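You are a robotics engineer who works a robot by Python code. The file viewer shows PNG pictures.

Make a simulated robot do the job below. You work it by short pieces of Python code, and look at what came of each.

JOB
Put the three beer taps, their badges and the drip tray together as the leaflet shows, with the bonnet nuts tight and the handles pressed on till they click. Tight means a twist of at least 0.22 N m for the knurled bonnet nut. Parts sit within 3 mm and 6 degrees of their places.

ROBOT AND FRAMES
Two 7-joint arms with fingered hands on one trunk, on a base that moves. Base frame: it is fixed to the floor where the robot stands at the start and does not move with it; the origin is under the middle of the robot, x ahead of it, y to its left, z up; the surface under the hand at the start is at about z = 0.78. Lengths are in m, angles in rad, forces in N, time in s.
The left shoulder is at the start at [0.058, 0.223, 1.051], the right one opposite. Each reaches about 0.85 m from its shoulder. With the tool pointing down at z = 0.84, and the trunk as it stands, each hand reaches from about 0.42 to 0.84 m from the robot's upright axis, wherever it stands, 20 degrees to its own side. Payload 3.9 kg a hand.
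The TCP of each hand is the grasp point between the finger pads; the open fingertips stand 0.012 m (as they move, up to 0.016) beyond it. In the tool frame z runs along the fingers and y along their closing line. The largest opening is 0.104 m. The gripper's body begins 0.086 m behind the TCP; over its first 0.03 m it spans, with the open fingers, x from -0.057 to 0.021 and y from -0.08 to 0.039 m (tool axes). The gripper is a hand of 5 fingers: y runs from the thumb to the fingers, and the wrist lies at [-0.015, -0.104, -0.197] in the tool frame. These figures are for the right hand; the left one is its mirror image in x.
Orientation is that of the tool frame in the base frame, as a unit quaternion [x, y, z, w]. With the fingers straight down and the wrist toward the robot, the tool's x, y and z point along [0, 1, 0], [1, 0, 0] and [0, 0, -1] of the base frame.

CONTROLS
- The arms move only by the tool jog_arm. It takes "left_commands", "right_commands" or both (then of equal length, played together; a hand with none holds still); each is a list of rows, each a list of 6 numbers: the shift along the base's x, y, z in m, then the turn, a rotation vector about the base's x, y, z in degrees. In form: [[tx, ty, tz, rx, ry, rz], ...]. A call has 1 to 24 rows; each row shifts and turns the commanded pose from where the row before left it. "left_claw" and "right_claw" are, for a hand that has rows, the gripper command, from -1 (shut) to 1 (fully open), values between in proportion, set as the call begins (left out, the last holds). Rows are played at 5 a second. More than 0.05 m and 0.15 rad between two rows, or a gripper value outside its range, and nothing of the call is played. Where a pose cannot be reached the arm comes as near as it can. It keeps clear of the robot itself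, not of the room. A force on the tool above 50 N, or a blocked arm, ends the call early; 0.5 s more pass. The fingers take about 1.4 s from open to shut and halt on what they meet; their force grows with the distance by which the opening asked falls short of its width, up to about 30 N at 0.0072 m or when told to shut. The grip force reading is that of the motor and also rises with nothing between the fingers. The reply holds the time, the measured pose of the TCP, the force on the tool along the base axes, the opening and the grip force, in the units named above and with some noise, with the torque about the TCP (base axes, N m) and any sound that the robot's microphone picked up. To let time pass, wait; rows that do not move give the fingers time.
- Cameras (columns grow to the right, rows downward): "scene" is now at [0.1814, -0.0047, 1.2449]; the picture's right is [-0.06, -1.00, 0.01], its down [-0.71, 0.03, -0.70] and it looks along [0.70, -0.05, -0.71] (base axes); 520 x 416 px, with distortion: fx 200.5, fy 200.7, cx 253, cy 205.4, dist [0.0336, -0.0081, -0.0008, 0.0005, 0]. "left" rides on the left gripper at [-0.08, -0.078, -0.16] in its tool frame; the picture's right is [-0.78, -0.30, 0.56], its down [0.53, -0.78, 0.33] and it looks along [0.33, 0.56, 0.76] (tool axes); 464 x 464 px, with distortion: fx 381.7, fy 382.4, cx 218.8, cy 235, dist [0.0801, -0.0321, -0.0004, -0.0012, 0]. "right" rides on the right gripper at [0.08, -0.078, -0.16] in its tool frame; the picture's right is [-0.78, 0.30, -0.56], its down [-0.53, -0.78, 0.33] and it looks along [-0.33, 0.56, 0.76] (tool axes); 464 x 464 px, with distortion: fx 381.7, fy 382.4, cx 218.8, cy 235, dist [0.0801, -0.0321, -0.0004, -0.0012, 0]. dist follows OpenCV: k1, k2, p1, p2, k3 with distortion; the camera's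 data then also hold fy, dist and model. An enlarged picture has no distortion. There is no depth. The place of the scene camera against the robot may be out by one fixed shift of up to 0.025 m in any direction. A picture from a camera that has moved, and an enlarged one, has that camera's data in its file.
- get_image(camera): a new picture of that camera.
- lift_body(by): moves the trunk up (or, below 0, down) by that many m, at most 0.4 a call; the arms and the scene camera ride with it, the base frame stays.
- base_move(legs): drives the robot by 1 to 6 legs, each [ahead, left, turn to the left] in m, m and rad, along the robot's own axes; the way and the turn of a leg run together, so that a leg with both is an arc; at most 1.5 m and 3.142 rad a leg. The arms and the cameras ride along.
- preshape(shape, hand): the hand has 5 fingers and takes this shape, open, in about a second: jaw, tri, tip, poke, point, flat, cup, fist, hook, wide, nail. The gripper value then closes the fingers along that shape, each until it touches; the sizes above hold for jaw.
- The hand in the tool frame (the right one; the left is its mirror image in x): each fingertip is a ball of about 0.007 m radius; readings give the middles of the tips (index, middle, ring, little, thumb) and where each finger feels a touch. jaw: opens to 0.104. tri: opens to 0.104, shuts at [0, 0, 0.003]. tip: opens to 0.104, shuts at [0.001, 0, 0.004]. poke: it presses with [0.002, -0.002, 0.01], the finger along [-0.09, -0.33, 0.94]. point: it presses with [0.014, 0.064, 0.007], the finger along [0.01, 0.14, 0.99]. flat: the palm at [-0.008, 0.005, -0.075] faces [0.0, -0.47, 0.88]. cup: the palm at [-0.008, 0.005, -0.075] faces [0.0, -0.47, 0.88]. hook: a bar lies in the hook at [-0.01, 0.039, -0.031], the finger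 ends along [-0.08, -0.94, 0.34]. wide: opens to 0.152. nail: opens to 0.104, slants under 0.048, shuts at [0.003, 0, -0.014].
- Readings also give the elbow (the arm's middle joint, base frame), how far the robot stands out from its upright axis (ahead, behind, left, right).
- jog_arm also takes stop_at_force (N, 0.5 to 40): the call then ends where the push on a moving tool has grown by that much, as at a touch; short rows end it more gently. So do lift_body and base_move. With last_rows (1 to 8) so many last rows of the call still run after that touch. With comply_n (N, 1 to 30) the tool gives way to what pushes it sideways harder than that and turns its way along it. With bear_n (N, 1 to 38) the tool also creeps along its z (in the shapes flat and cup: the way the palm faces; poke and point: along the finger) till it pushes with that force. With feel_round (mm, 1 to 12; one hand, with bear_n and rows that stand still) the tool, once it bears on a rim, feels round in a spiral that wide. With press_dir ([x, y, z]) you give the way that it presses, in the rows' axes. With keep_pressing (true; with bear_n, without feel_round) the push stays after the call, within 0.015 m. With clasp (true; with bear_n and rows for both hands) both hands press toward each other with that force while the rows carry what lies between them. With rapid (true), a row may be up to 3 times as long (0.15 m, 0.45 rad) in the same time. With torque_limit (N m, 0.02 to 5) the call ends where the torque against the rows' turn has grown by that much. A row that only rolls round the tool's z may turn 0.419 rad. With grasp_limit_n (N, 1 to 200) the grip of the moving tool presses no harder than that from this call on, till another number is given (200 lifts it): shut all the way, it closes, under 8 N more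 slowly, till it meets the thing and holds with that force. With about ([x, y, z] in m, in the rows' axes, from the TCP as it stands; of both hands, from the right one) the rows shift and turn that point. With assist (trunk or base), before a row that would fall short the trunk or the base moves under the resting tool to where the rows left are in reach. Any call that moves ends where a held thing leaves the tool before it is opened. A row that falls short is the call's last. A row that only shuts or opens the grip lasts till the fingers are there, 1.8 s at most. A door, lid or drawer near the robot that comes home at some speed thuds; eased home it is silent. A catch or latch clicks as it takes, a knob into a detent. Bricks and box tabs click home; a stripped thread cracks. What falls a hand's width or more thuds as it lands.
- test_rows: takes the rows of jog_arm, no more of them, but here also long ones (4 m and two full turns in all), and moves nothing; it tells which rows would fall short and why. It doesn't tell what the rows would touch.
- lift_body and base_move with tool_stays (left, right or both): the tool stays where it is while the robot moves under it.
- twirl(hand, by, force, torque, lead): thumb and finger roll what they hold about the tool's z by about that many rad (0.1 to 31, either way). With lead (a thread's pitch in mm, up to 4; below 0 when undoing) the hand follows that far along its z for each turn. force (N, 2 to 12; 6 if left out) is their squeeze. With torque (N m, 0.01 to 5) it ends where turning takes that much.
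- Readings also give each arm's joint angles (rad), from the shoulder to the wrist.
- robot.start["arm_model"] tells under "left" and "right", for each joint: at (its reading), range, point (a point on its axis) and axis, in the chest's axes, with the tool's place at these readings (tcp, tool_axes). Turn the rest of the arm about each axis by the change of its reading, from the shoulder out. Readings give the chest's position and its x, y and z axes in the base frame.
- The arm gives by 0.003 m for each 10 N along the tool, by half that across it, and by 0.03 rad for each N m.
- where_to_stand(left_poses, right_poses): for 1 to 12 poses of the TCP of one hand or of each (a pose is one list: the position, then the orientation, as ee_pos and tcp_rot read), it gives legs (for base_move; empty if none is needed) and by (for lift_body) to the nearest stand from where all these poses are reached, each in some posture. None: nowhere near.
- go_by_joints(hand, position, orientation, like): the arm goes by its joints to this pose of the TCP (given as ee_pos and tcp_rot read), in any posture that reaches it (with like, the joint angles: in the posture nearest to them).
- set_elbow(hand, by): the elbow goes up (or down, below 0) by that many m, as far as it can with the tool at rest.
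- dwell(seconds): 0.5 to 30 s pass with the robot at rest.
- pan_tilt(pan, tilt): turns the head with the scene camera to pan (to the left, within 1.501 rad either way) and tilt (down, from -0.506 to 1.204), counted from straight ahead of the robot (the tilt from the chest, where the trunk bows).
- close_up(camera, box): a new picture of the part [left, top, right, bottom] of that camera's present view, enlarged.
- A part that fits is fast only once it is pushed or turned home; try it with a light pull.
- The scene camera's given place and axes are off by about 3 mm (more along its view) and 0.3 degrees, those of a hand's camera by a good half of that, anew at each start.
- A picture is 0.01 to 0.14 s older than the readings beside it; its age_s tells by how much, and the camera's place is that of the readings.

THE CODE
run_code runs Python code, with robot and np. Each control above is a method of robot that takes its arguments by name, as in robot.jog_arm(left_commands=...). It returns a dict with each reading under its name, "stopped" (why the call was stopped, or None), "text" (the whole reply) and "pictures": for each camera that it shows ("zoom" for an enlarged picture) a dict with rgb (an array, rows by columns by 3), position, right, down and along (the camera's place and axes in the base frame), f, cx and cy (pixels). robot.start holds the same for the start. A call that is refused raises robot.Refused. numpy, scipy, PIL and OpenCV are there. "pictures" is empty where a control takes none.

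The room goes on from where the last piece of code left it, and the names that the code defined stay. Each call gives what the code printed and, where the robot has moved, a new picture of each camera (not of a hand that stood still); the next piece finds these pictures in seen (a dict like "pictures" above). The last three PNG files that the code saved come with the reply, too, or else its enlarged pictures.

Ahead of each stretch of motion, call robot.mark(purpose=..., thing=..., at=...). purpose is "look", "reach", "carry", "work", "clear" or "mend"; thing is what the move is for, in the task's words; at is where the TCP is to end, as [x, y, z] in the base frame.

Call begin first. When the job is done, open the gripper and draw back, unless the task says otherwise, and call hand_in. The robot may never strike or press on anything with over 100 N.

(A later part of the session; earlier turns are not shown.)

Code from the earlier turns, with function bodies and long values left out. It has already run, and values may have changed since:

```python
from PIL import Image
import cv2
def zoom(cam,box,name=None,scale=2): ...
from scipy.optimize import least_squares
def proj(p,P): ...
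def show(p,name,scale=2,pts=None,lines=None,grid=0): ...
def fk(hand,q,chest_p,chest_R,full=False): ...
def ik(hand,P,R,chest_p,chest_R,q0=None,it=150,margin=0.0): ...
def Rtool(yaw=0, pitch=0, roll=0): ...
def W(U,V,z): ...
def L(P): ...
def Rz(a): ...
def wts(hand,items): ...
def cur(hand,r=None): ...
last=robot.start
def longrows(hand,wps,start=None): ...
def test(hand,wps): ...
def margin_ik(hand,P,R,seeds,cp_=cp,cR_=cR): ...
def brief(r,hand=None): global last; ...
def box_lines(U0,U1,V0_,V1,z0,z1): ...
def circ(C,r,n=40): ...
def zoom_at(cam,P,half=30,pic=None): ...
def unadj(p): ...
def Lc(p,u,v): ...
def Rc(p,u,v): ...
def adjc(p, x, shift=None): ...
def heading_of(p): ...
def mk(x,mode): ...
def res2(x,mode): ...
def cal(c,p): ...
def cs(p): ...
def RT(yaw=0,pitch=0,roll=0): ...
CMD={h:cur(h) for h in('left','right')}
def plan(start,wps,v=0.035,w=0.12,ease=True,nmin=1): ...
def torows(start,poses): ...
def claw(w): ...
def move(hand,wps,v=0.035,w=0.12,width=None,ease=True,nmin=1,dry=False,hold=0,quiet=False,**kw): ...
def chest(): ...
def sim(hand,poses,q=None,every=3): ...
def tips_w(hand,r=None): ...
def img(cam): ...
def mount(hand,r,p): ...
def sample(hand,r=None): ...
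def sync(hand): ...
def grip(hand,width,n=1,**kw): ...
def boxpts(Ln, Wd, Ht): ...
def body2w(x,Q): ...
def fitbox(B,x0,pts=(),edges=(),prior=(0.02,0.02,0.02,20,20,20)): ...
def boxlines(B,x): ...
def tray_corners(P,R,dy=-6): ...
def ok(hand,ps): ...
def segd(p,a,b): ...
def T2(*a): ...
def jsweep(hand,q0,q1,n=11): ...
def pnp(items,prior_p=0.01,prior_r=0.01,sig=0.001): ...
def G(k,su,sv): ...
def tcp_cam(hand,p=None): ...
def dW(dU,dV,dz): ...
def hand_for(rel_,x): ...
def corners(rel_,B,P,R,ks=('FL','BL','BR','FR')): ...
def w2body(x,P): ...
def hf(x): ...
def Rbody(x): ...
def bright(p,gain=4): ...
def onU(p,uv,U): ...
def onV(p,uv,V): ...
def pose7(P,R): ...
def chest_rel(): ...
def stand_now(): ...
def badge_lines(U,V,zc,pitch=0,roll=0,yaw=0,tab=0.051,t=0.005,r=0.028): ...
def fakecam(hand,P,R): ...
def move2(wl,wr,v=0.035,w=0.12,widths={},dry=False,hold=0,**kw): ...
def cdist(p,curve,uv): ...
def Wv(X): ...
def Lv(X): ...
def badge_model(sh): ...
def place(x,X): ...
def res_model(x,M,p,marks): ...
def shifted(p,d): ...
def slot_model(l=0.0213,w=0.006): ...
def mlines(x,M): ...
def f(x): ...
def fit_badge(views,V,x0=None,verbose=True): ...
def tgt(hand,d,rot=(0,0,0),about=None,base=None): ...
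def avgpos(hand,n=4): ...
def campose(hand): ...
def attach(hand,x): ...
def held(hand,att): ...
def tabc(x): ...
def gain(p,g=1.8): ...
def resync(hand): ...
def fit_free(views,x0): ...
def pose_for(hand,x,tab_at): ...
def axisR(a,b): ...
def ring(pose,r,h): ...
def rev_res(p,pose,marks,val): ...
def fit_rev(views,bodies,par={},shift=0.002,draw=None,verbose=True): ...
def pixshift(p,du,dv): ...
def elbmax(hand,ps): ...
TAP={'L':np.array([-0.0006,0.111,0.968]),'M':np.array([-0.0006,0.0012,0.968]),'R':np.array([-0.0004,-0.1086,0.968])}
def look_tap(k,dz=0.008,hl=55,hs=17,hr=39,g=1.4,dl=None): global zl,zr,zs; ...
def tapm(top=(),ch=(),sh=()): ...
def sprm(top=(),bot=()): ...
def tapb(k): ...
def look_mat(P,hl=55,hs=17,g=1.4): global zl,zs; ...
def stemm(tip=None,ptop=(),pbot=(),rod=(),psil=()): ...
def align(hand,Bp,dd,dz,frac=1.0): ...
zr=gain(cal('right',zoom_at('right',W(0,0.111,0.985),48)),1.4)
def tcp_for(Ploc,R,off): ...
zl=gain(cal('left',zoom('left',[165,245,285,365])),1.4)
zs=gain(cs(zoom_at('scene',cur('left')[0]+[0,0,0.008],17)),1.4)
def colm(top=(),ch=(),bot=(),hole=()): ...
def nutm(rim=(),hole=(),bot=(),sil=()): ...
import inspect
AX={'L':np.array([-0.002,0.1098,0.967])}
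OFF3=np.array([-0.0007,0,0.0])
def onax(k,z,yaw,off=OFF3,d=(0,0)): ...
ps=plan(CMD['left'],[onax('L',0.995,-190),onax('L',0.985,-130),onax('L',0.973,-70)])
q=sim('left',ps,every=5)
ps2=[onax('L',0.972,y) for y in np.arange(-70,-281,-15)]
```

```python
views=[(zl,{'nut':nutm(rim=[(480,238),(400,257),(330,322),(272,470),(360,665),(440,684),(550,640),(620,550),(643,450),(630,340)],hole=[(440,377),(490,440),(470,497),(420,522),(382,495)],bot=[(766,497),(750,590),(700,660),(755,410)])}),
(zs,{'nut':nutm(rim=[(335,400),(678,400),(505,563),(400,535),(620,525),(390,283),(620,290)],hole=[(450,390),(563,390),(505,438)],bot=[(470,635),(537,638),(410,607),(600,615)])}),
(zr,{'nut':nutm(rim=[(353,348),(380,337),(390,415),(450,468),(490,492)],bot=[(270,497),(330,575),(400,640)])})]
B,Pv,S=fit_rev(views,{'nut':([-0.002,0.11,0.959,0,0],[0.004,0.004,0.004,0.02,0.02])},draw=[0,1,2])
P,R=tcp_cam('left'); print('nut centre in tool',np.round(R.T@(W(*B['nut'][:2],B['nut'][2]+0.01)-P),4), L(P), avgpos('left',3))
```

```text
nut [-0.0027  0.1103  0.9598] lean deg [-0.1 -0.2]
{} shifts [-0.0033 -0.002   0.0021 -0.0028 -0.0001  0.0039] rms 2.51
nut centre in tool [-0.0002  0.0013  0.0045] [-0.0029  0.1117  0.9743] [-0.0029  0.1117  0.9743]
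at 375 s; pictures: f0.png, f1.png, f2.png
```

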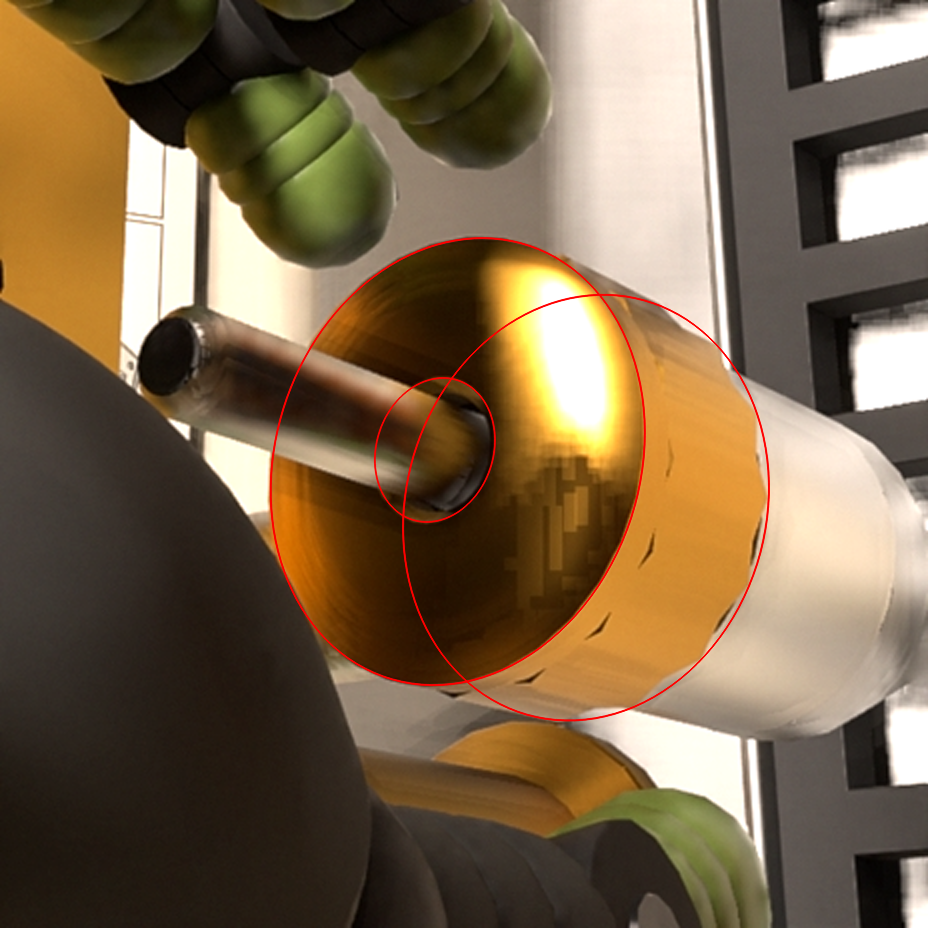

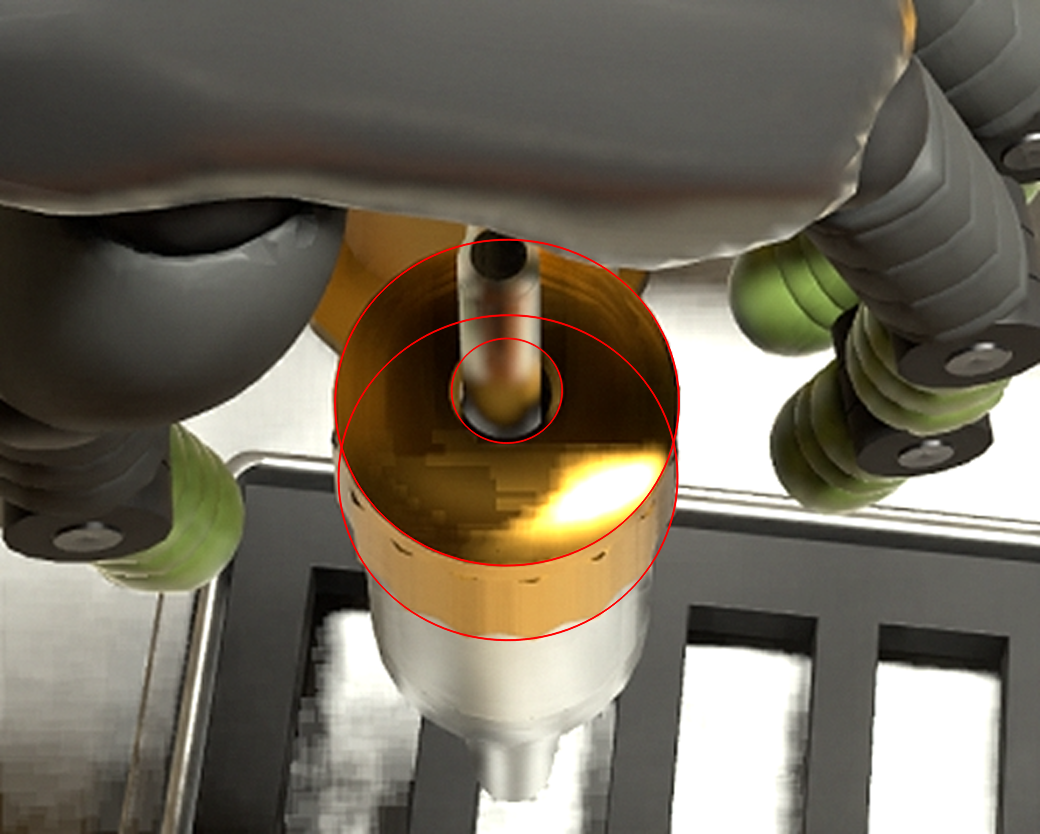

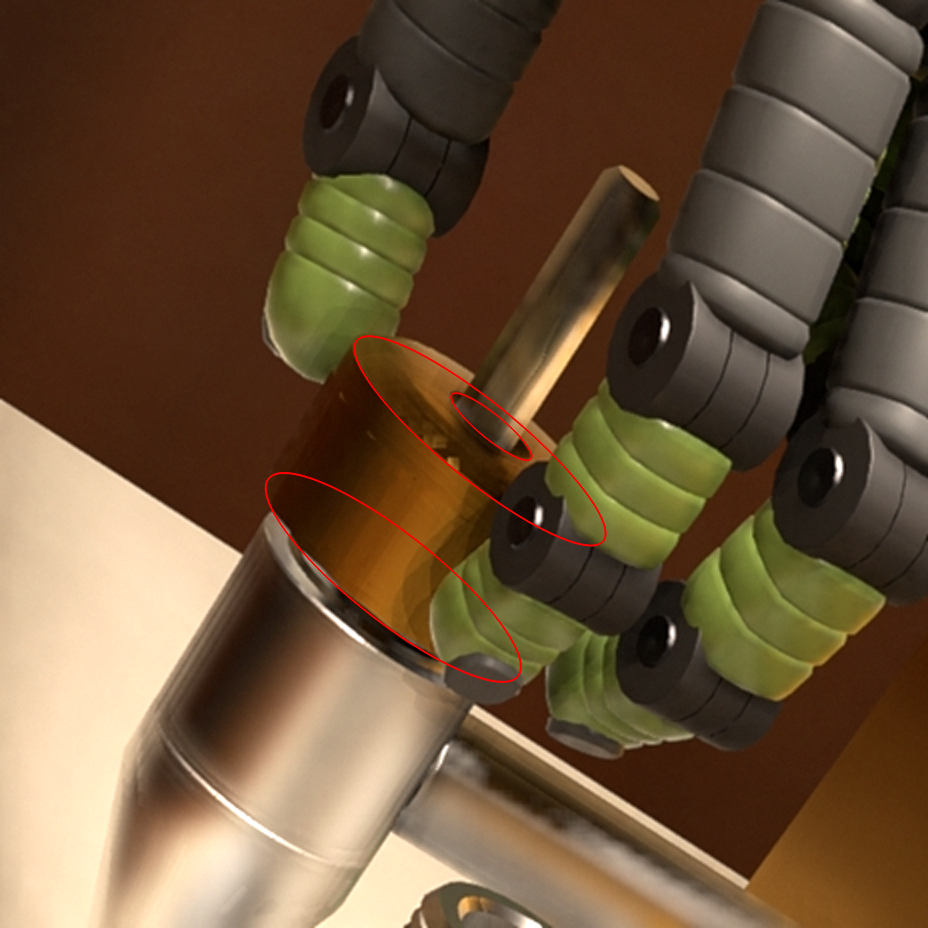

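```python
robot.mark(purpose='work',thing='left bonnet nut',at=list(map(float,CMD['left'][0])))
r=grip('left',0,n=1,grasp_limit_n=12)
print(np.round(last['left_fingertips'],4))
r=robot.dwell(seconds=0.5); brief(r,'left')
```

```text
t=377.3 stop=None
 left UVz=[-0.0032  0.1107  0.9735] zaxis=[ 0.002  0.    -1.   ] yaw=-70.3 F=[-0.3 -2.5 -0.5] T=[-0.06  0.02 -0.02] w=0.0311 gf=11.4 q=[ 1.58  0.75 -1.68  2.43  1.14 -0.93  0.58]
  | left_mean force: [0.1, -0.83, -0.02]
  | left_touch: [[-0.0073, 0.0167, 0.0047], [0.006, 0.0192, 0.0049], -, -, [0.0004, -0.0173, 0.0039]]
  | right_mean force: [0.1, -0.26, 0.02]
  | left joints allow a turn about the tool's z of: [3.84, -0.349]
[[-0.0096  0.0226  0.0039]
 [ 0.0085  0.0237  0.0037]
 [ 0.0251 -0.007  -0.061 ]
 [ 0.0358 -0.0087 -0.067 ]
 [-0.0006 -0.0229  0.0031]]
t=377.8 stop=None
 left UVz=[-0.0031  0.1109  0.9736] zaxis=[ 0.002  0.    -1.   ] yaw=-70.3 F=[-0.6 -3.6  0.2] T=[-0.02 -0.02 -0.02] w=0.0301 gf=11.8 q=[ 1.58  0.75 -1.68  2.43  1.14 -0.93  0.58]
  | left_mean force: [-0.16, -2.7, -0.22]
  | left_touch: [[-0.0069, 0.0177, 0.0035], [0.0066, 0.0174, 0.0042], -, -, [0.0004, -0.0174, 0.0024]]
  | right_mean force: [-0.44, -0.03, 0.15]
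at 378 s; pictures: scene, left
```

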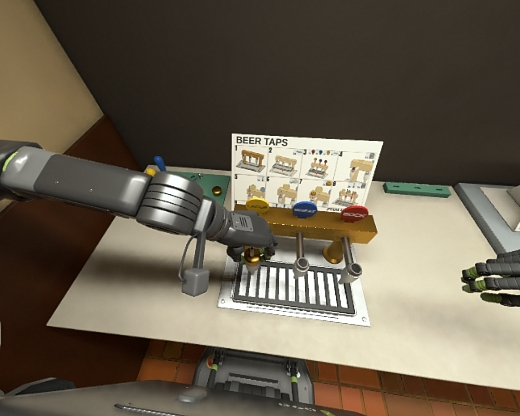

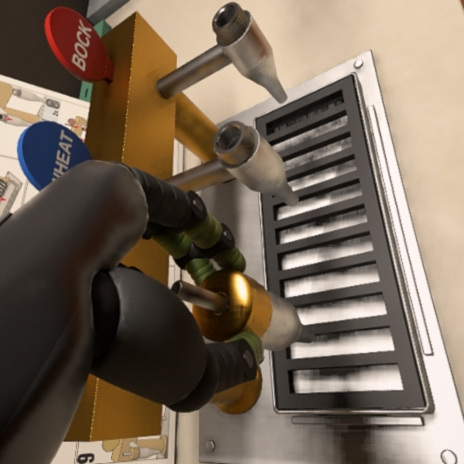

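```python
def stroke(hand,deg,tl=0.28,step=8.0,lead=2.0,hold=0,**kw):
    n=int(np.ceil(abs(deg)/step)); sp=np.ones(n); 
    if n>4 and n<23: sp=np.r_[0.5,np.ones(n-1),0.5]
    a=sp/sp.sum()*deg
    rows=[[0,0,-lead*1e-3*x/360,0,0,-x] for x in a]+[[0]*6]*hold
    P0,R0=CMD[hand]
    r=robot.jog_arm(**{hand+'_commands':rows},**({'torque_limit':tl} if tl else {}),**kw)
    brief(r,hand)
    if r['stopped']: CMD[hand]=cur(hand,r)
    else: CMD[hand]=(P0+[0,0,-lead*1e-3*deg/360],Rz(-deg)@R0)
    return r
r=stroke('left',160)
```

```text
t=386.1 stop=None
 left UVz=[-0.0019  0.1194  0.9711] zaxis=[-0.009  0.01  -1.   ] yaw=130.4 F=[-1.  19.1  0.2] T=[0.01 0.13 0.13] w=0.0124 gf=11.9 q=[ 1.7   0.1  -1.79  1.78  2.1  -1.81 -2.34]
  | left_touch: [[-0.0066, 0.0071, 0.0017], [0.0085, 0.0083, 0.0037], -, -, [-0.0117, -0.0014, 0.0007]]
  | left joints allow a turn about the tool's z of: [0.873, -2.443]
at 386 s; pictures: scene, left
```

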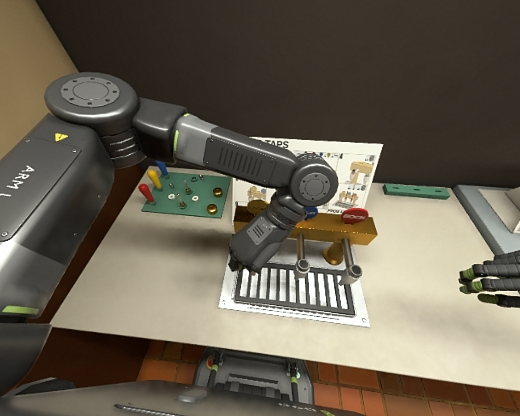

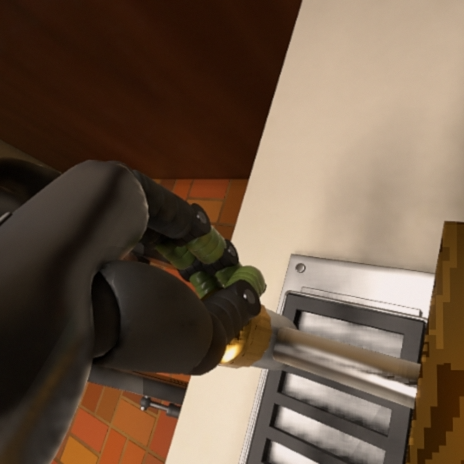

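```python
print(np.round(last['left_fingertips'],4)); print(L(CMD['left'][0]))
look_tap('L',dz=0.005,hl=75,hs=20,hr=45)
```

```text
[[-0.0079  0.0105  0.003 ]
 [ 0.0091  0.0138  0.0037]
 [ 0.0253 -0.0034 -0.0653]
 [ 0.0368 -0.0059 -0.0711]
 [-0.0165  0.004  -0.0041]]
[-0.0013  0.11    0.9731]
at 386 s; pictures: zl.png, zs.png, zr.png
```

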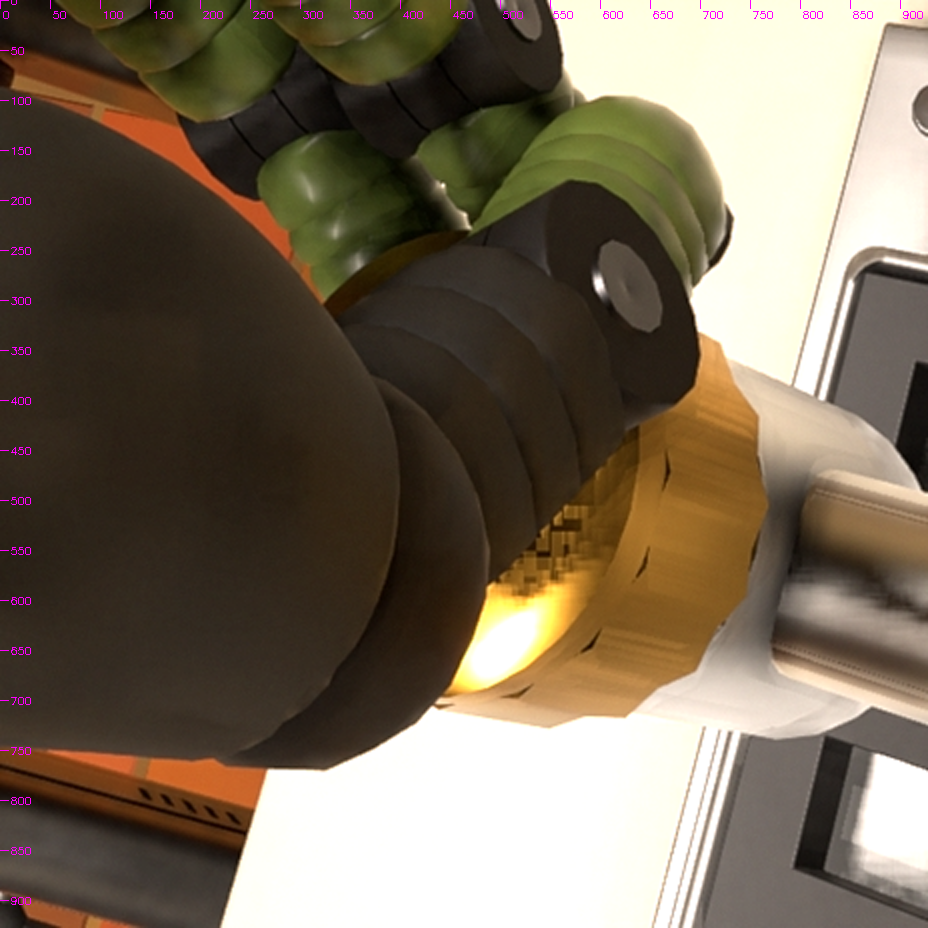

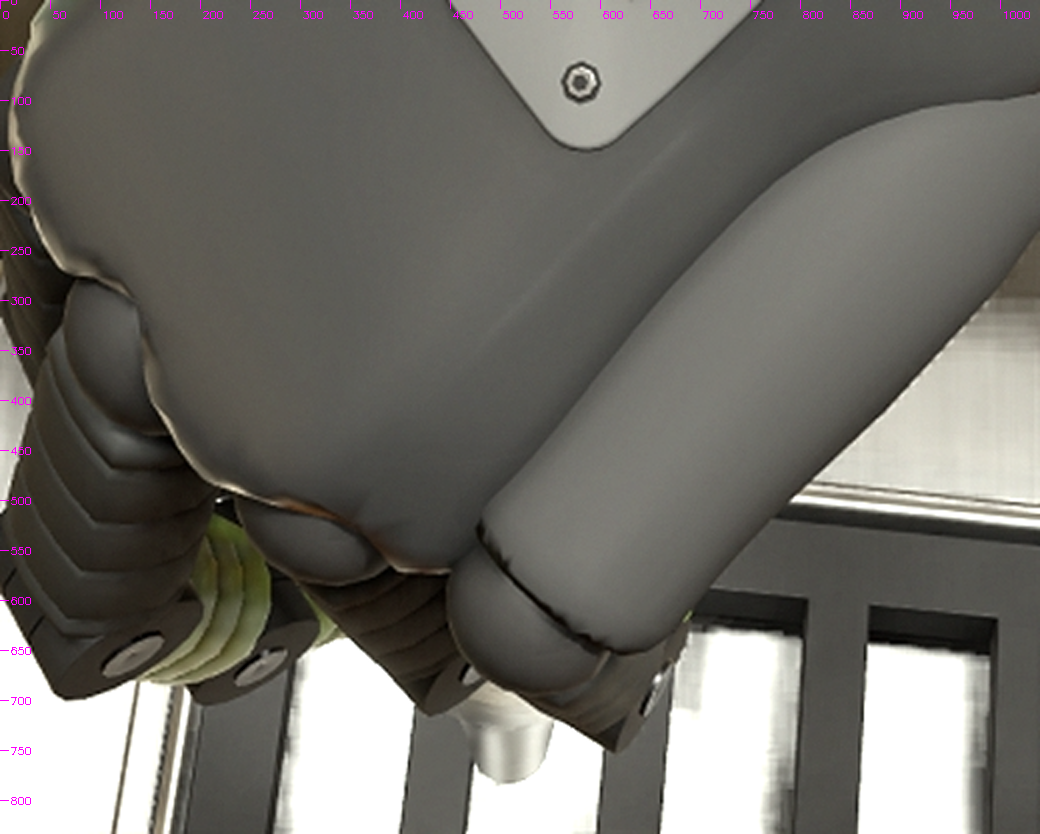

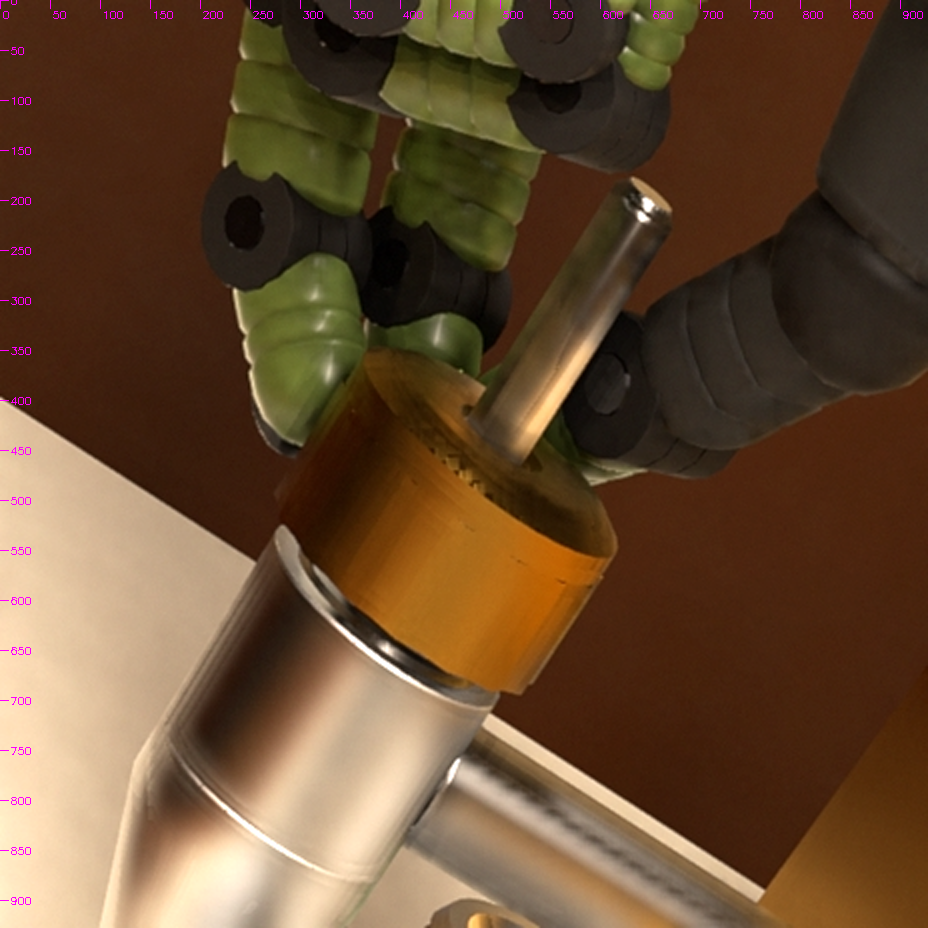

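```python
zr_before=zr
robot.mark(purpose='mend',thing='left bonnet nut',at=list(map(float,onax('L',0.973,-180)[0])))
r=grip('left',0.056,n=3)
print(np.round(last['left_fingertips'],4))
```

```text
t=389.1 stop=None
 left UVz=[-0.0029  0.1232  0.9724] zaxis=[-0.018  0.026 -1.   ] yaw=130.1 F=[0.2 0.5 0.1] T=[-0.02 -0.02  0.04] w=0.0575 gf=0.0 q=[ 1.7   0.12 -1.8   1.79  2.1  -1.83 -2.35]
  | left_mean force: [0.17, 3.75, 0.41]
  | right_mean force: [-0.09, -0.01, -0.19]
  | left joints allow a turn about the tool's z of: [0.873, -2.443]
[[-0.0099  0.0348  0.0036]
 [ 0.0087  0.0355  0.0039]
 [ 0.0254 -0.0071 -0.0565]
 [ 0.0366 -0.0079 -0.0619]
 [ 0.0006 -0.036   0.0029]]
at 389 s; pictures: scene, left
```

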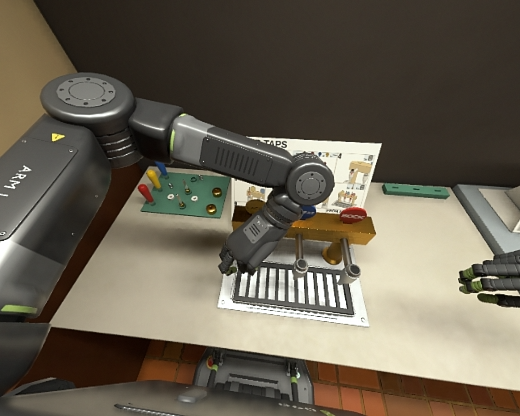

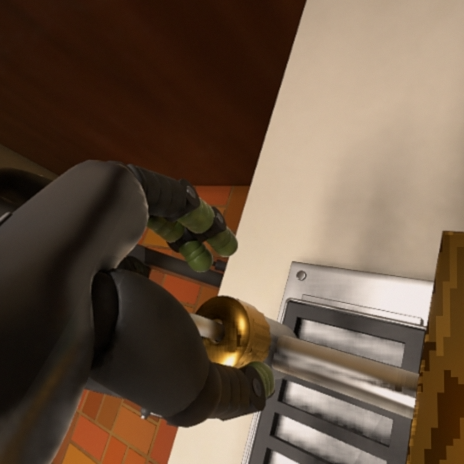

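```python
print(r['text']); print([k for k in r])
t=robot.test_rows(left_commands=[[0]*6]); print(t['text']); print([k for k in t])
for d in ([0,-0.013,0],[0,-0.03,0],[0,0.013,0]):
    print(d, robot.test_rows(left_commands=[list(map(float,dW(*d)))+[0,0,0]])['text'].split('\n')[0])
for a in (-10,-30,-45,-60,30):
    print(a, robot.test_rows(left_commands=[[0,0,0,0,0,a]])['text'].split('\n')[0])
print(L(tcp_cam('left')[0]))
```

```text
clock: 389.1
left_ee_pos: [0.2266, 0.0413, 0.9724]
left_tcp_rot: [-0.406, 0.914, 0.015, -0.005]
left_ft_force: [0.1, 0.5, 0.1]
left_mean force: [0.17, 3.75, 0.41]
left_torque: [-0.02, -0.02, 0.04]
left_gripper_width: 0.0575
left_gripper_force: 0.0
left_shape: tri
left_fingertips: [[-0.0099, 0.0348, 0.0036], [0.0087, 0.0355, 0.0039], [0.0254, -0.0071, -0.0565], [0.0366, -0.0079, -0.0619], [0.0006, -0.036, 0.0029]]
left_joint angles: [1.696, 0.117, -1.796, 1.791, 2.101, -1.827, -2.347]
left_elbow: [0.2614, 0.2548, 1.2329]
right_ee_pos: [0.2598, -0.383, 0.9989]
right_tcp_rot: [0.105, 0.973, 0.205, 0.021]
right_ft_force: [-0.2, 0.2, 0.3]
right_mean force: [-0.09, -0.01, -0.19]
right_torque: [-0.02, -0.04, -0.03]
right_gripper_width: 0.0261
right_gripper_force: 0.0
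right_shape: tri
right_fingertips: [[0.0097, 0.0199, 0.0044], [-0.0082, 0.02, 0.0035], [-0.0251, -0.0077, -0.0564], [-0.0368, -0.0085, -0.0617], [0.0007, -0.0213, 0.0028]]
right_joint angles: [1.84, 1.988, -1.937, 1.951, 2.487, -1.232, -1.48]
right_elbow: [-0.0646, -0.5737, 1.1676]
left joints allow a turn about the tool's z of: [0.873, -2.443]
trunk travel left (down, up): [-0.319, 0.072]
robot x, y, heading: [-0.0435, -0.0347, 0.138]
stands out: [0.404, 0.356, 0.3, 0.615]
chest position: [-0.0672, -0.041, 1.2037]
chest axes: [[0.9906, 0.135, -0.0202], [-0.135, 0.9908, 0.0025], [0.0204, 0.0002, 0.9998]]
head pan, tilt: [0.119, 0.902]
['stopped', 'text', 'clock', 'left_ee_pos', 'left_tcp_rot', 'left_ft_force', 'left_mean force', 'left_torque', 'left_gripper_width', 'left_gripper_force', 'left_shape', 'left_fingertips', 'left_joint angles', 'left_elbow', 'right_ee_pos', 'right_tcp_rot', 'right_ft_force', 'right_mean force', 'right_torque', 'right_gripper_width', 'right_gripper_force', 'right_shape', 'right_fingertips', 'right_joint angles', 'right_elbow', "left joints allow a turn about the tool's z of", 'trunk travel left (down, up)', 'robot x, y, heading', 'stands out', 'chest position', 'chest axes', 'head pan, tilt', 'pictures']
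every row is in reach
left fingertips at the last pose, as now bent (base frame): [[0.209, 0.06, 0.969], [0.197, 0.047, 0.969], [0.217, 0.006, 1.029], [0.21, -0.003, 1.035], [0.256, 0.006, 0.97]]
['stopped', 'text', 'every row is in reach', 'left fingertips at the last pose, as now bent (base frame)', 'pictures']
[0, -0.013, 0] every row is in reach
[0, -0.03, 0] every row is in reach
[0, 0.013, 0] every row is in reach
-10 every row is in reach
-30 every row is in reach
-45 every row is in reach
-60 every row is in reach
30 every row is in reach
[-0.0035  0.1232  0.973 ]
at 389 s; pictures: scene
```

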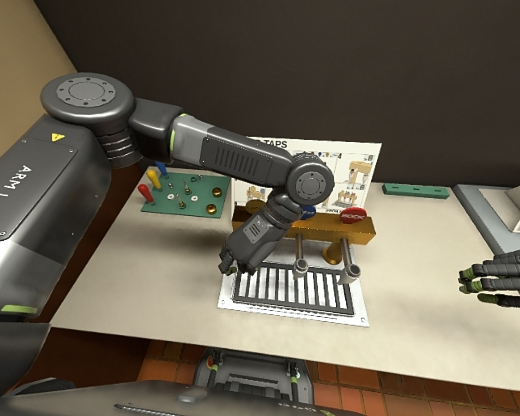

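```python
def camclear(q):
    P,R,pts=fk('left',np.array(q),*chest(),True)[:3]
    c=P+R@np.array([-0.08,-0.078,-0.16]); a,b=pts[3],pts[5]; u=(b-a)/np.linalg.norm(b-a); t=(c-a)@u
    return np.round(L(P),4),round(float(np.linalg.norm(c-a-u*t)),4),round(float(t-np.linalg.norm(b-a)),3)
print('twirl end',camclear([1.452,0.319,-1.508,1.775,2.135,-1.812,-1.84]))
qn=np.array(last['left_joint angles']); print('now',camclear(qn))
q2,e=ik('left',*CMD['left'],*chest(),qn,60,0.0); print('cmd',np.round(q2,3),np.round(q2-qn,3),camclear(q2))
q=np.array([1.58,0.75,-1.68,2.43,1.14,-0.93,0.58])
for y in np.arange(-70,-281,-15):
    q,e=ik('left',*onax('L',0.973,y),*chest(),q,60,0.0); print(y,np.round(q,2),camclear(q))
show(gain(zoom('scene',[215,130,375,258]),1.5),'a.png',2)
```

```text
twirl end (array([-0.0069,  0.126 ,  0.9816]), 0.0372, -0.099)
now (array([-0.0045,  0.1217,  0.972 ]), 0.0758, -0.073)
cmd [ 1.697  0.1   -1.782  1.775  2.09  -1.814 -2.353] [ 0.001 -0.017  0.014 -0.016 -0.011  0.013 -0.006] (array([-0.0013,  0.11  ,  0.9731]), 0.0765, -0.072)
-70 [ 1.57  0.76 -1.69  2.42  1.13 -0.92  0.56] (array([-0.0014,  0.11  ,  0.973 ]), 0.0851, 0.062)
-85 [ 1.61  0.76 -1.73  2.33  1.42 -0.81  0.12] (array([-0.0013,  0.1099,  0.973 ]), 0.1003, 0.033)
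-100 [ 1.62  0.73 -1.72  2.23  1.7  -0.83 -0.33] (array([-0.0014,  0.1096,  0.973 ]), 0.1055, 0.001)
-115 [ 1.59  0.68 -1.68  2.13  1.91 -0.94 -0.71] (array([-0.0014,  0.1095,  0.973 ]), 0.1011, -0.03)
-130 [ 1.56  0.61 -1.65  2.03  2.04 -1.09 -1.  ] (array([-0.0014,  0.1095,  0.9731]), 0.0895, -0.056)
-145 [ 1.55  0.53 -1.63  1.94  2.11 -1.25 -1.24] (array([-0.0016,  0.1093,  0.973 ]), 0.0739, -0.075)
-160 [ 1.54  0.45 -1.62  1.86  2.15 -1.4  -1.45] (array([-0.0017,  0.1092,  0.973 ]), 0.0579, -0.088)
-175 [ 1.54  0.36 -1.62  1.81  2.16 -1.55 -1.64] (array([-0.0019,  0.1091,  0.973 ]), 0.0463, -0.095)
-190 [ 1.55  0.28 -1.63  1.77  2.14 -1.67 -1.82] (array([-0.0021,  0.1091,  0.973 ]), 0.044, -0.096)
-205 [ 1.56  0.21 -1.64  1.75  2.11 -1.79 -1.99] (array([-0.0023,  0.1091,  0.973 ]), 0.0508, -0.092)
-220 [ 1.57  0.15 -1.65  1.76  2.06 -1.88 -2.17] (array([-0.0024,  0.1092,  0.973 ]), 0.0618, -0.085)
-235 [ 1.58  0.1  -1.66  1.79  1.99 -1.96 -2.34] (array([-0.0026,  0.1093,  0.973 ]), 0.0733, -0.076)
-250 [ 1.59  0.06 -1.68  1.84  1.9  -2.01 -2.52] (array([-0.0027,  0.1095,  0.973 ]), 0.084, -0.064)
-265 [ 1.65  0.04 -1.73  1.91  1.83 -2.   -2.72] (array([-0.0027,  0.1097,  0.973 ]), 0.0937, -0.048)
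-280 [ 1.67  0.02 -1.74  2.    1.72 -2.01 -2.9 ] (array([-0.0027,  0.1099,  0.973 ]), 0.1001, -0.033)
at 389 s; pictures: a.png
```

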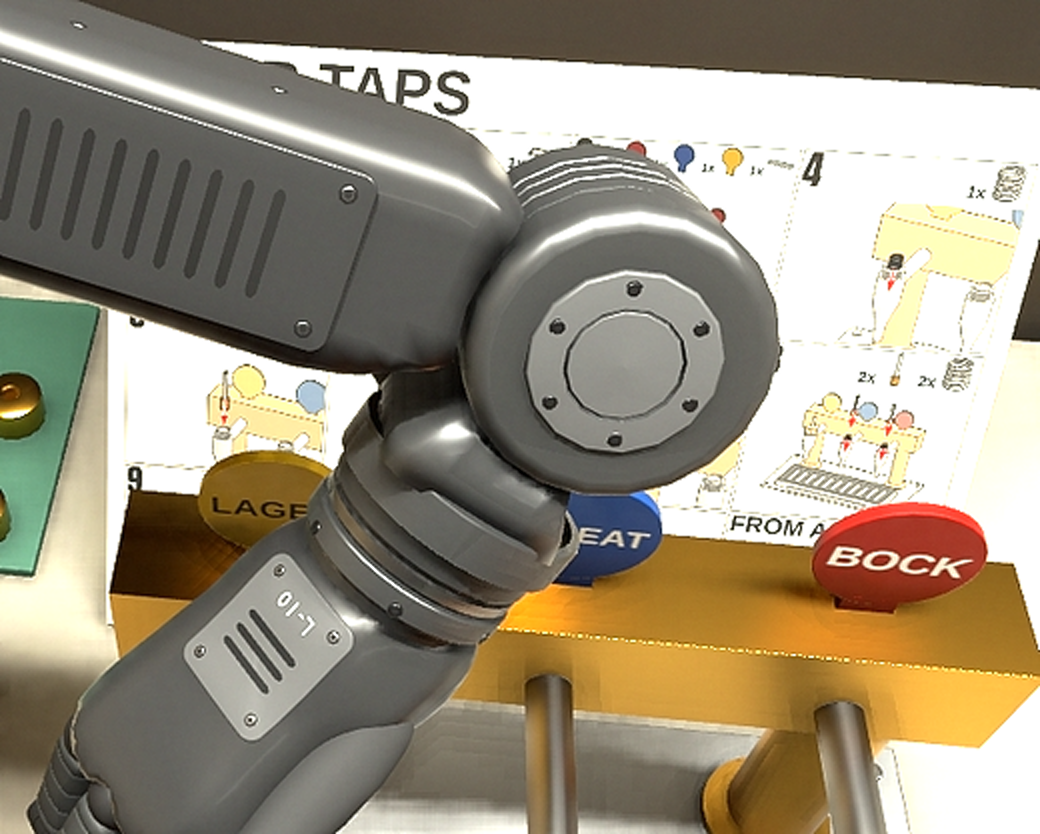

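```python
zr0=views[2][0]
look_tap('L',dz=0.005,hl=75,hs=20,hr=45)
def side(p,k='L',s=14000,w=0.03,z0=-0.035,z1=0.055):
    # rectify on the plane through the tap axis facing the camera
    A=W(*TAP[k]); n=A-np.array(p['position']); n[2]=0; n/=np.linalg.norm(n); e=np.cross(n,[0,0,1])
    xs=np.arange(-w,w,1/s*1.6); zs_=np.arange(z1,z0,-1/s*1.6)
    X=A+xs[None,:,None]*e+zs_[:,None,None]*np.array([0,0,1.])
    uv=proj(p,X.reshape(-1,3)).reshape(len(zs_),len(xs),2).astype(np.float32)
    return cv2.remap(np.ascontiguousarray(p['rgb'].astype(np.uint8)),uv[...,0],uv[...,1],cv2.INTER_CUBIC)
ims=[side(p) for p in (zr0,zr_before,zr)]
im=np.hstack(ims)
for y in range(0,im.shape[0],50): cv2.putText(im,str(y),(2,y+4),0,0.35,(255,0,255),1)
Image.fromarray(im).save('cmp.png'); print(im.shape, 'px per mm',14/1.6)
```

```text
(788, 1575, 3) px per mm 8.75
at 389 s; pictures: zs.png, zr.png, cmp.png
```

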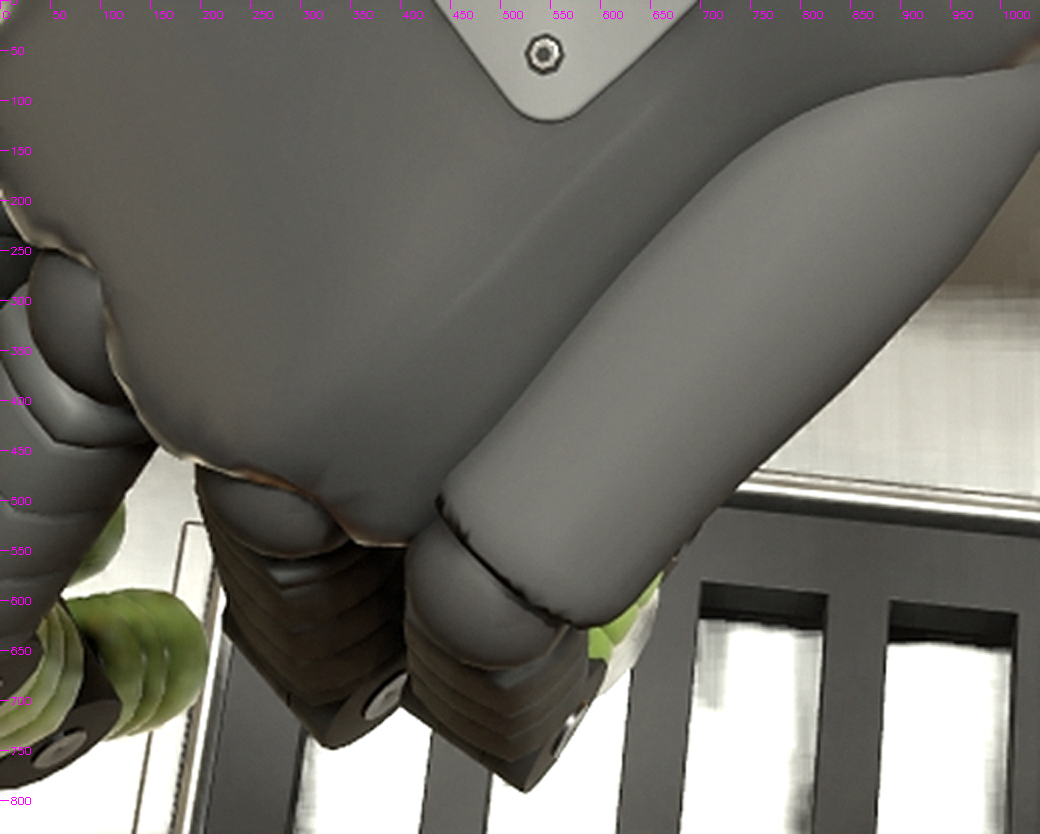

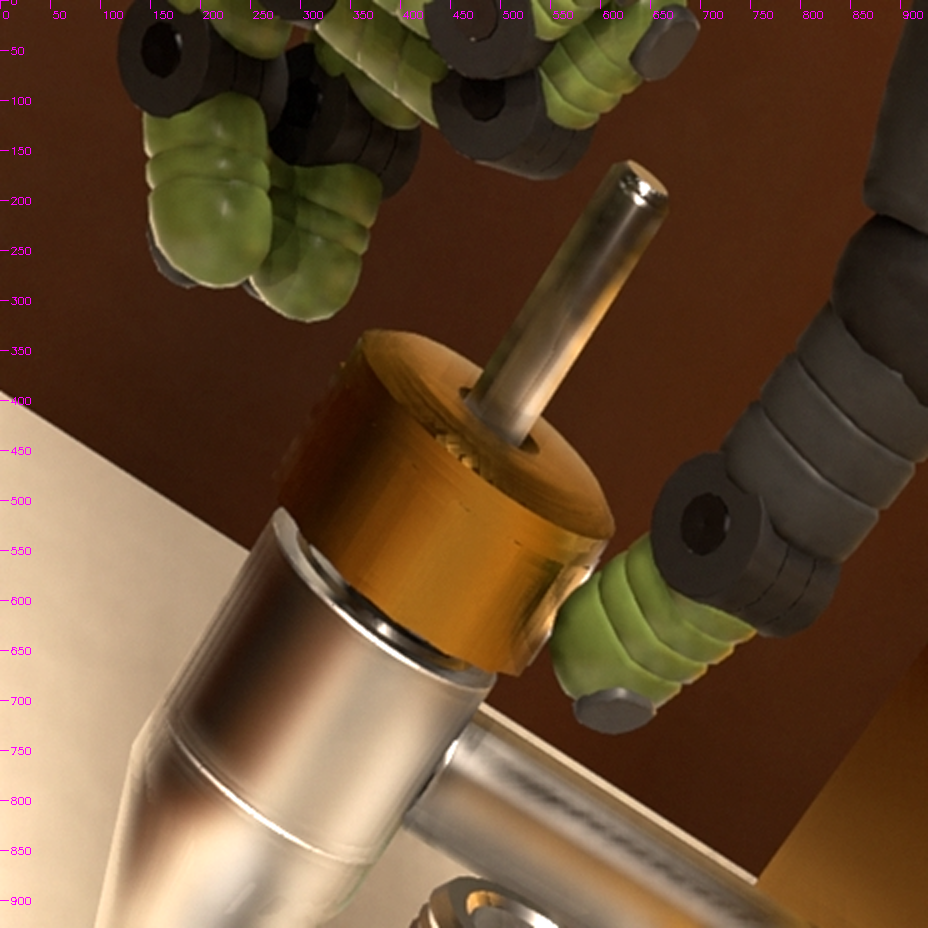

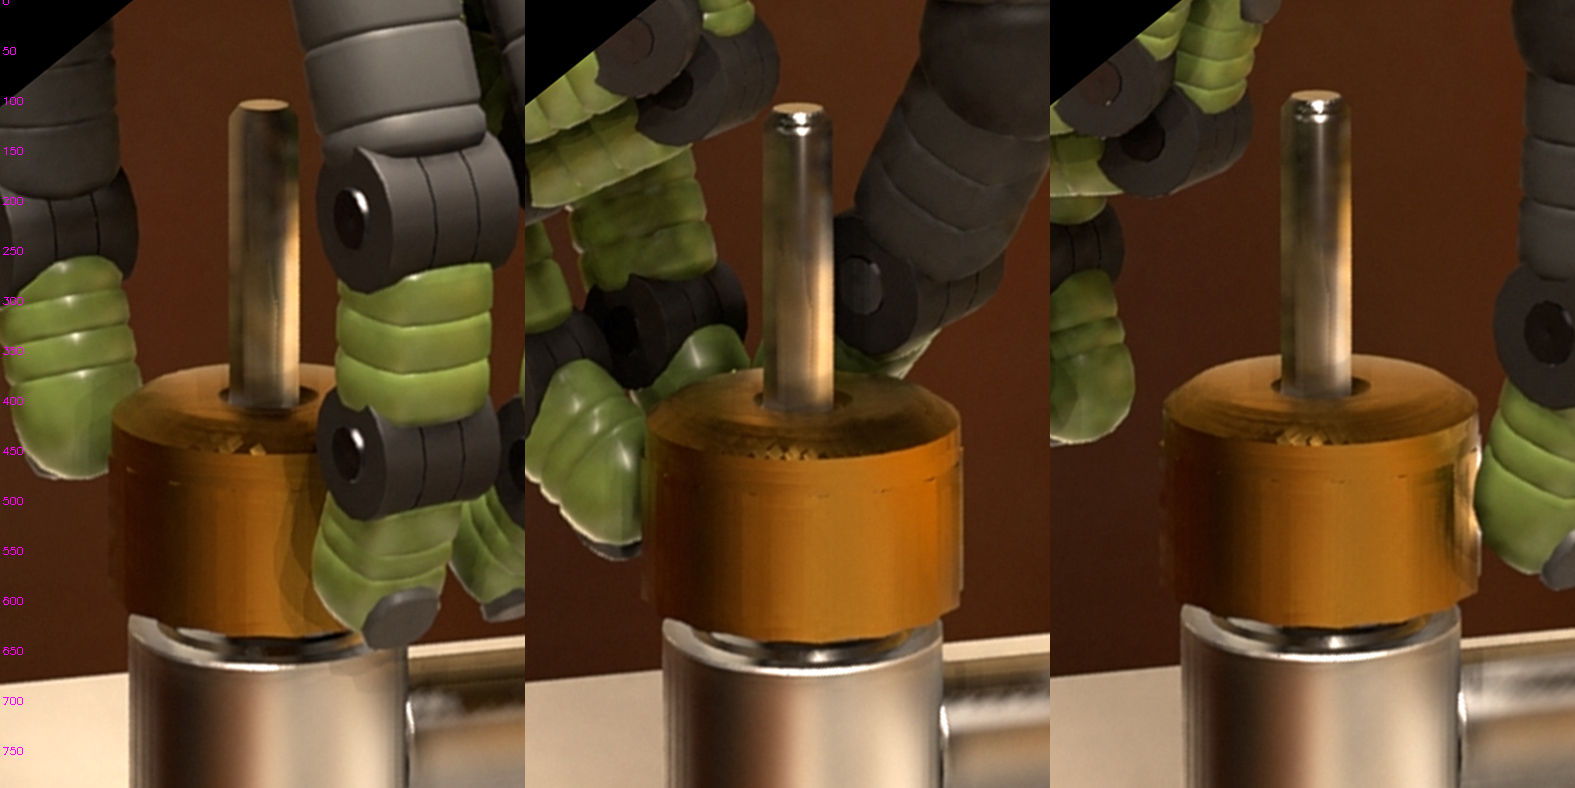

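```python
robot.mark(purpose='mend',thing='left bonnet nut',at=list(map(float,onax('L',0.974,-85)[0])))
r=move('left',[onax('L',0.976,-170),onax('L',0.976,-130)],v=0.02,w=0.13,width=0.066)
print(r['chest position'],r['left_elbow'])
```

```text
t=392.6 stop=None
 left UVz=[-0.0025  0.1108  0.9765] zaxis=[-0.002  0.001 -1.   ] yaw=-130.2 F=[ 0.2  0.6 -0.5] T=[-0.01  0.    0.02] w=0.0658 gf=0.0 q=[ 1.76  0.58 -1.86  2.04  2.19 -0.95 -1.09]
  | left joints allow a turn about the tool's z of: [2.793, -0.698]
  meas-cmd [-0.001   0.0014  0.0005] 0.24
[-0.0667, -0.0389, 1.2019] [0.1982, 0.3912, 1.2436]
at 393 s; pictures: scene, left
```

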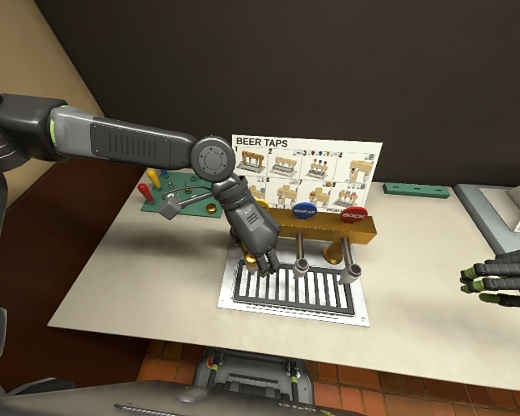

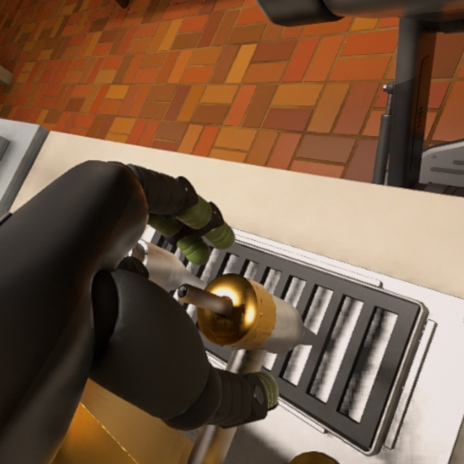

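```python
AX['L']=np.array([-0.0015,0.1095,0.967])
OFF3=np.array([-0.0003,0.0002,0])
def circ(pts,r=0.0178):
    pts=np.array(pts)[:,:2]
    return least_squares(lambda c:np.linalg.norm(pts-c,axis=1)-r,[0,0]).x
def touches(r,hand='left'):
    import re
    l=[x for x in r['text'].split('\n') if x.startswith(hand+'_touch')]
    if not l: return []
    return [list(map(float,m.split(','))) for m in re.findall(r'\[(-?[\d.]+, -?[\d.]+, -?[\d.]+)\]',l[0])]
def tstate(r,hand='left',pr=True):
    global last
    last={**last,**r}
    P,R=cur(hand,r); F=R.T@np.array(r.get(hand+'_mean force',r[hand+'_ft_force'])); Fi=R.T@np.array(r[hand+'_ft_force']); T=R.T@np.array(r[hand+'_torque'])
    tp=np.array(r[hand+'_fingertips']); tc=touches(r,hand); c=circ(tc) if len(tc)>=3 else np.zeros(2)
    Ta=-(T[2]-(c[0]*Fi[1]-c[1]*Fi[0]))
    e=R.T@(P-CMD[hand][0])
    if pr: print('t%.1f Taxis %.3f Tz %.2f F %s Fi %s c %s tips x %s y %s w %.4f gf %.1f err %s n%d %s'%(r['clock'],Ta,-T[2],np.round(F,1),np.round(Fi,1),np.round(c*1e3,1),np.round(tp[[0,1,4],0]*1e3,1),np.round(tp[[0,1,4],1]*1e3,1),r[hand+'_gripper_width'],r[hand+'_gripper_force'],np.round(e*1e3,1),len(tc),r['stopped'] or ''))
    for l in r['text'].split('\n'):
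        if any(w_ in l.lower() for w_ in ('sound','heard','click','crack','thud')): print('  |',l)
    return dict(T=Ta,F=F,c=c,tp=tp,w=r[hand+'_gripper_width'],n=len(tc),e=e)
def tstep(dth,dx,dy=0,hand='left',hold=2):
    P,R=CMD[hand]; d=R@np.array([dx,dy,0]); d[2]=0
    r=robot.jog_arm(**{hand+'_commands':[[*map(float,d),0,0,-float(np.degrees(dth))]]+[[0]*6]*hold})
    CMD[hand]=cur(hand,r) if r['stopped'] else (P+d,Rz(-np.degrees(dth))@R)
    return r
r=move('left',[onax('L',0.974,-100,OFF3)],v=0.02,w=0.13,width=0.05)
robot.mark(purpose='work',thing='left bonnet nut',at=list(map(float,CMD['left'][0])))
r=robot.jog_arm(left_commands=[[0]*6]*3,left_claw=-1,grasp_limit_n=22); s=tstate(r)
for i in range(3):
    r=tstep(0.035,-0.002); s=tstate(r)
    if s['T']>0.3 or abs(s['tp'][4,0])>0.006 or r['stopped']: break
```

```text
t=394.5 stop=None
 left UVz=[-0.0024  0.111   0.9744] zaxis=[ 0.     0.002 -1.   ] yaw=-99.9 F=[ 1.  -0.4 -0.5] T=[0.   0.   0.01] w=0.0496 gf=0.0 q=[ 1.93  0.64 -2.07  2.24  1.87 -0.56 -0.4 ]
  | left joints allow a turn about the tool's z of: [3.316, -0.175]
  meas-cmd [-0.0013  0.0013  0.0004] 0.18
t396.2 Taxis -0.012 Tz -0.01 F [0.  0.1 0.1] Fi [-1.3 -2.   0.4] c [1.8 1.5] tips x [-9.5  8.9 -0.2] y [ 20.7  22.3 -22.2] w 0.0283 gf 18.8 err [-1.6 -1.3 -0.2] n3 
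t397.2 Taxis 0.086 Tz 0.09 F [ 1.8 -0.5 -0.4] Fi [ 2.1 -0.9  0.4] c [2.7 0.8] tips x [-8.  10.1 -0.4] y [ 21.1  22.1 -20.6] w 0.0278 gf 22.1 err [-0.6 -0.8  1.2] n3 
t397.9 Taxis 0.154 Tz 0.16 F [5.2 0.2 0.2] Fi [5.7 0.5 0.6] c [2.5 1.3] tips x [-8.   9.5 -0.4] y [ 21.1  21.8 -20.6] w 0.0274 gf 21.7 err [ 1.3 -0.9  1.1] n3 
t398.9 Taxis 0.178 Tz 0.19 F [ 7.4 -0.9 -0.1] Fi [ 5.8 -0.9 -0. ] c [4.  1.4] tips x [-7.6  9.8 -0.8] y [ 19.4  21.7 -22.2] w 0.0265 gf 21.4 err [ 2.4 -2.4  1.4] n3
at 399 s; pictures: scene, left
```

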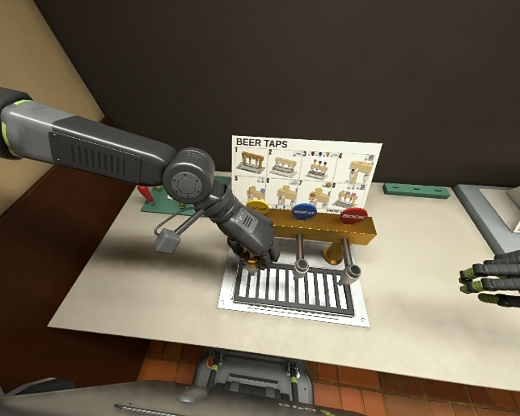

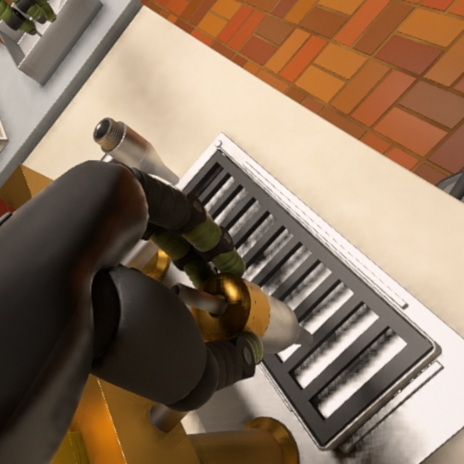

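```python
for i in range(3):
    r=tstep(0.035,-0.002); s=tstate(r)
    if s['T']>0.3 or abs(s['tp'][4,0])>0.005 or s['c'][0]>0.008 or r['stopped']: break
```

```text
t399.6 Taxis 0.232 Tz 0.24 F [ 8.6 -0.3  0.5] Fi [ 7.8 -0.8 -0.3] c [4.8 0.5] tips x [-8.8  9.8 -0.8] y [ 19.3  21.7 -22.2] w 0.0265 gf 21.6 err [ 3.3 -1.9 -0.4] n3 
t400.4 Taxis 0.202 Tz 0.21 F [ 8.5 -0.6  0.2] Fi [9.5 0.4 0.8] c [5.4 1.1] tips x [-8.1  9.9  0.6] y [ 18.   22.8 -21. ] w 0.0255 gf 22.1 err [ 4.6 -2.1 -0.1] n3 
t401.1 Taxis 0.085 Tz 0.11 F [ 7.8 -1.6  0.2] Fi [ 7.1 -1.8  1. ] c [8.6 1.4] tips x [-9.2  9.   3.1] y [ 14.2  23.2 -20.6] w 0.0249 gf 21.8 err [ 2.7 -1.4  1.3] n3
at 401 s; pictures: scene, left
```

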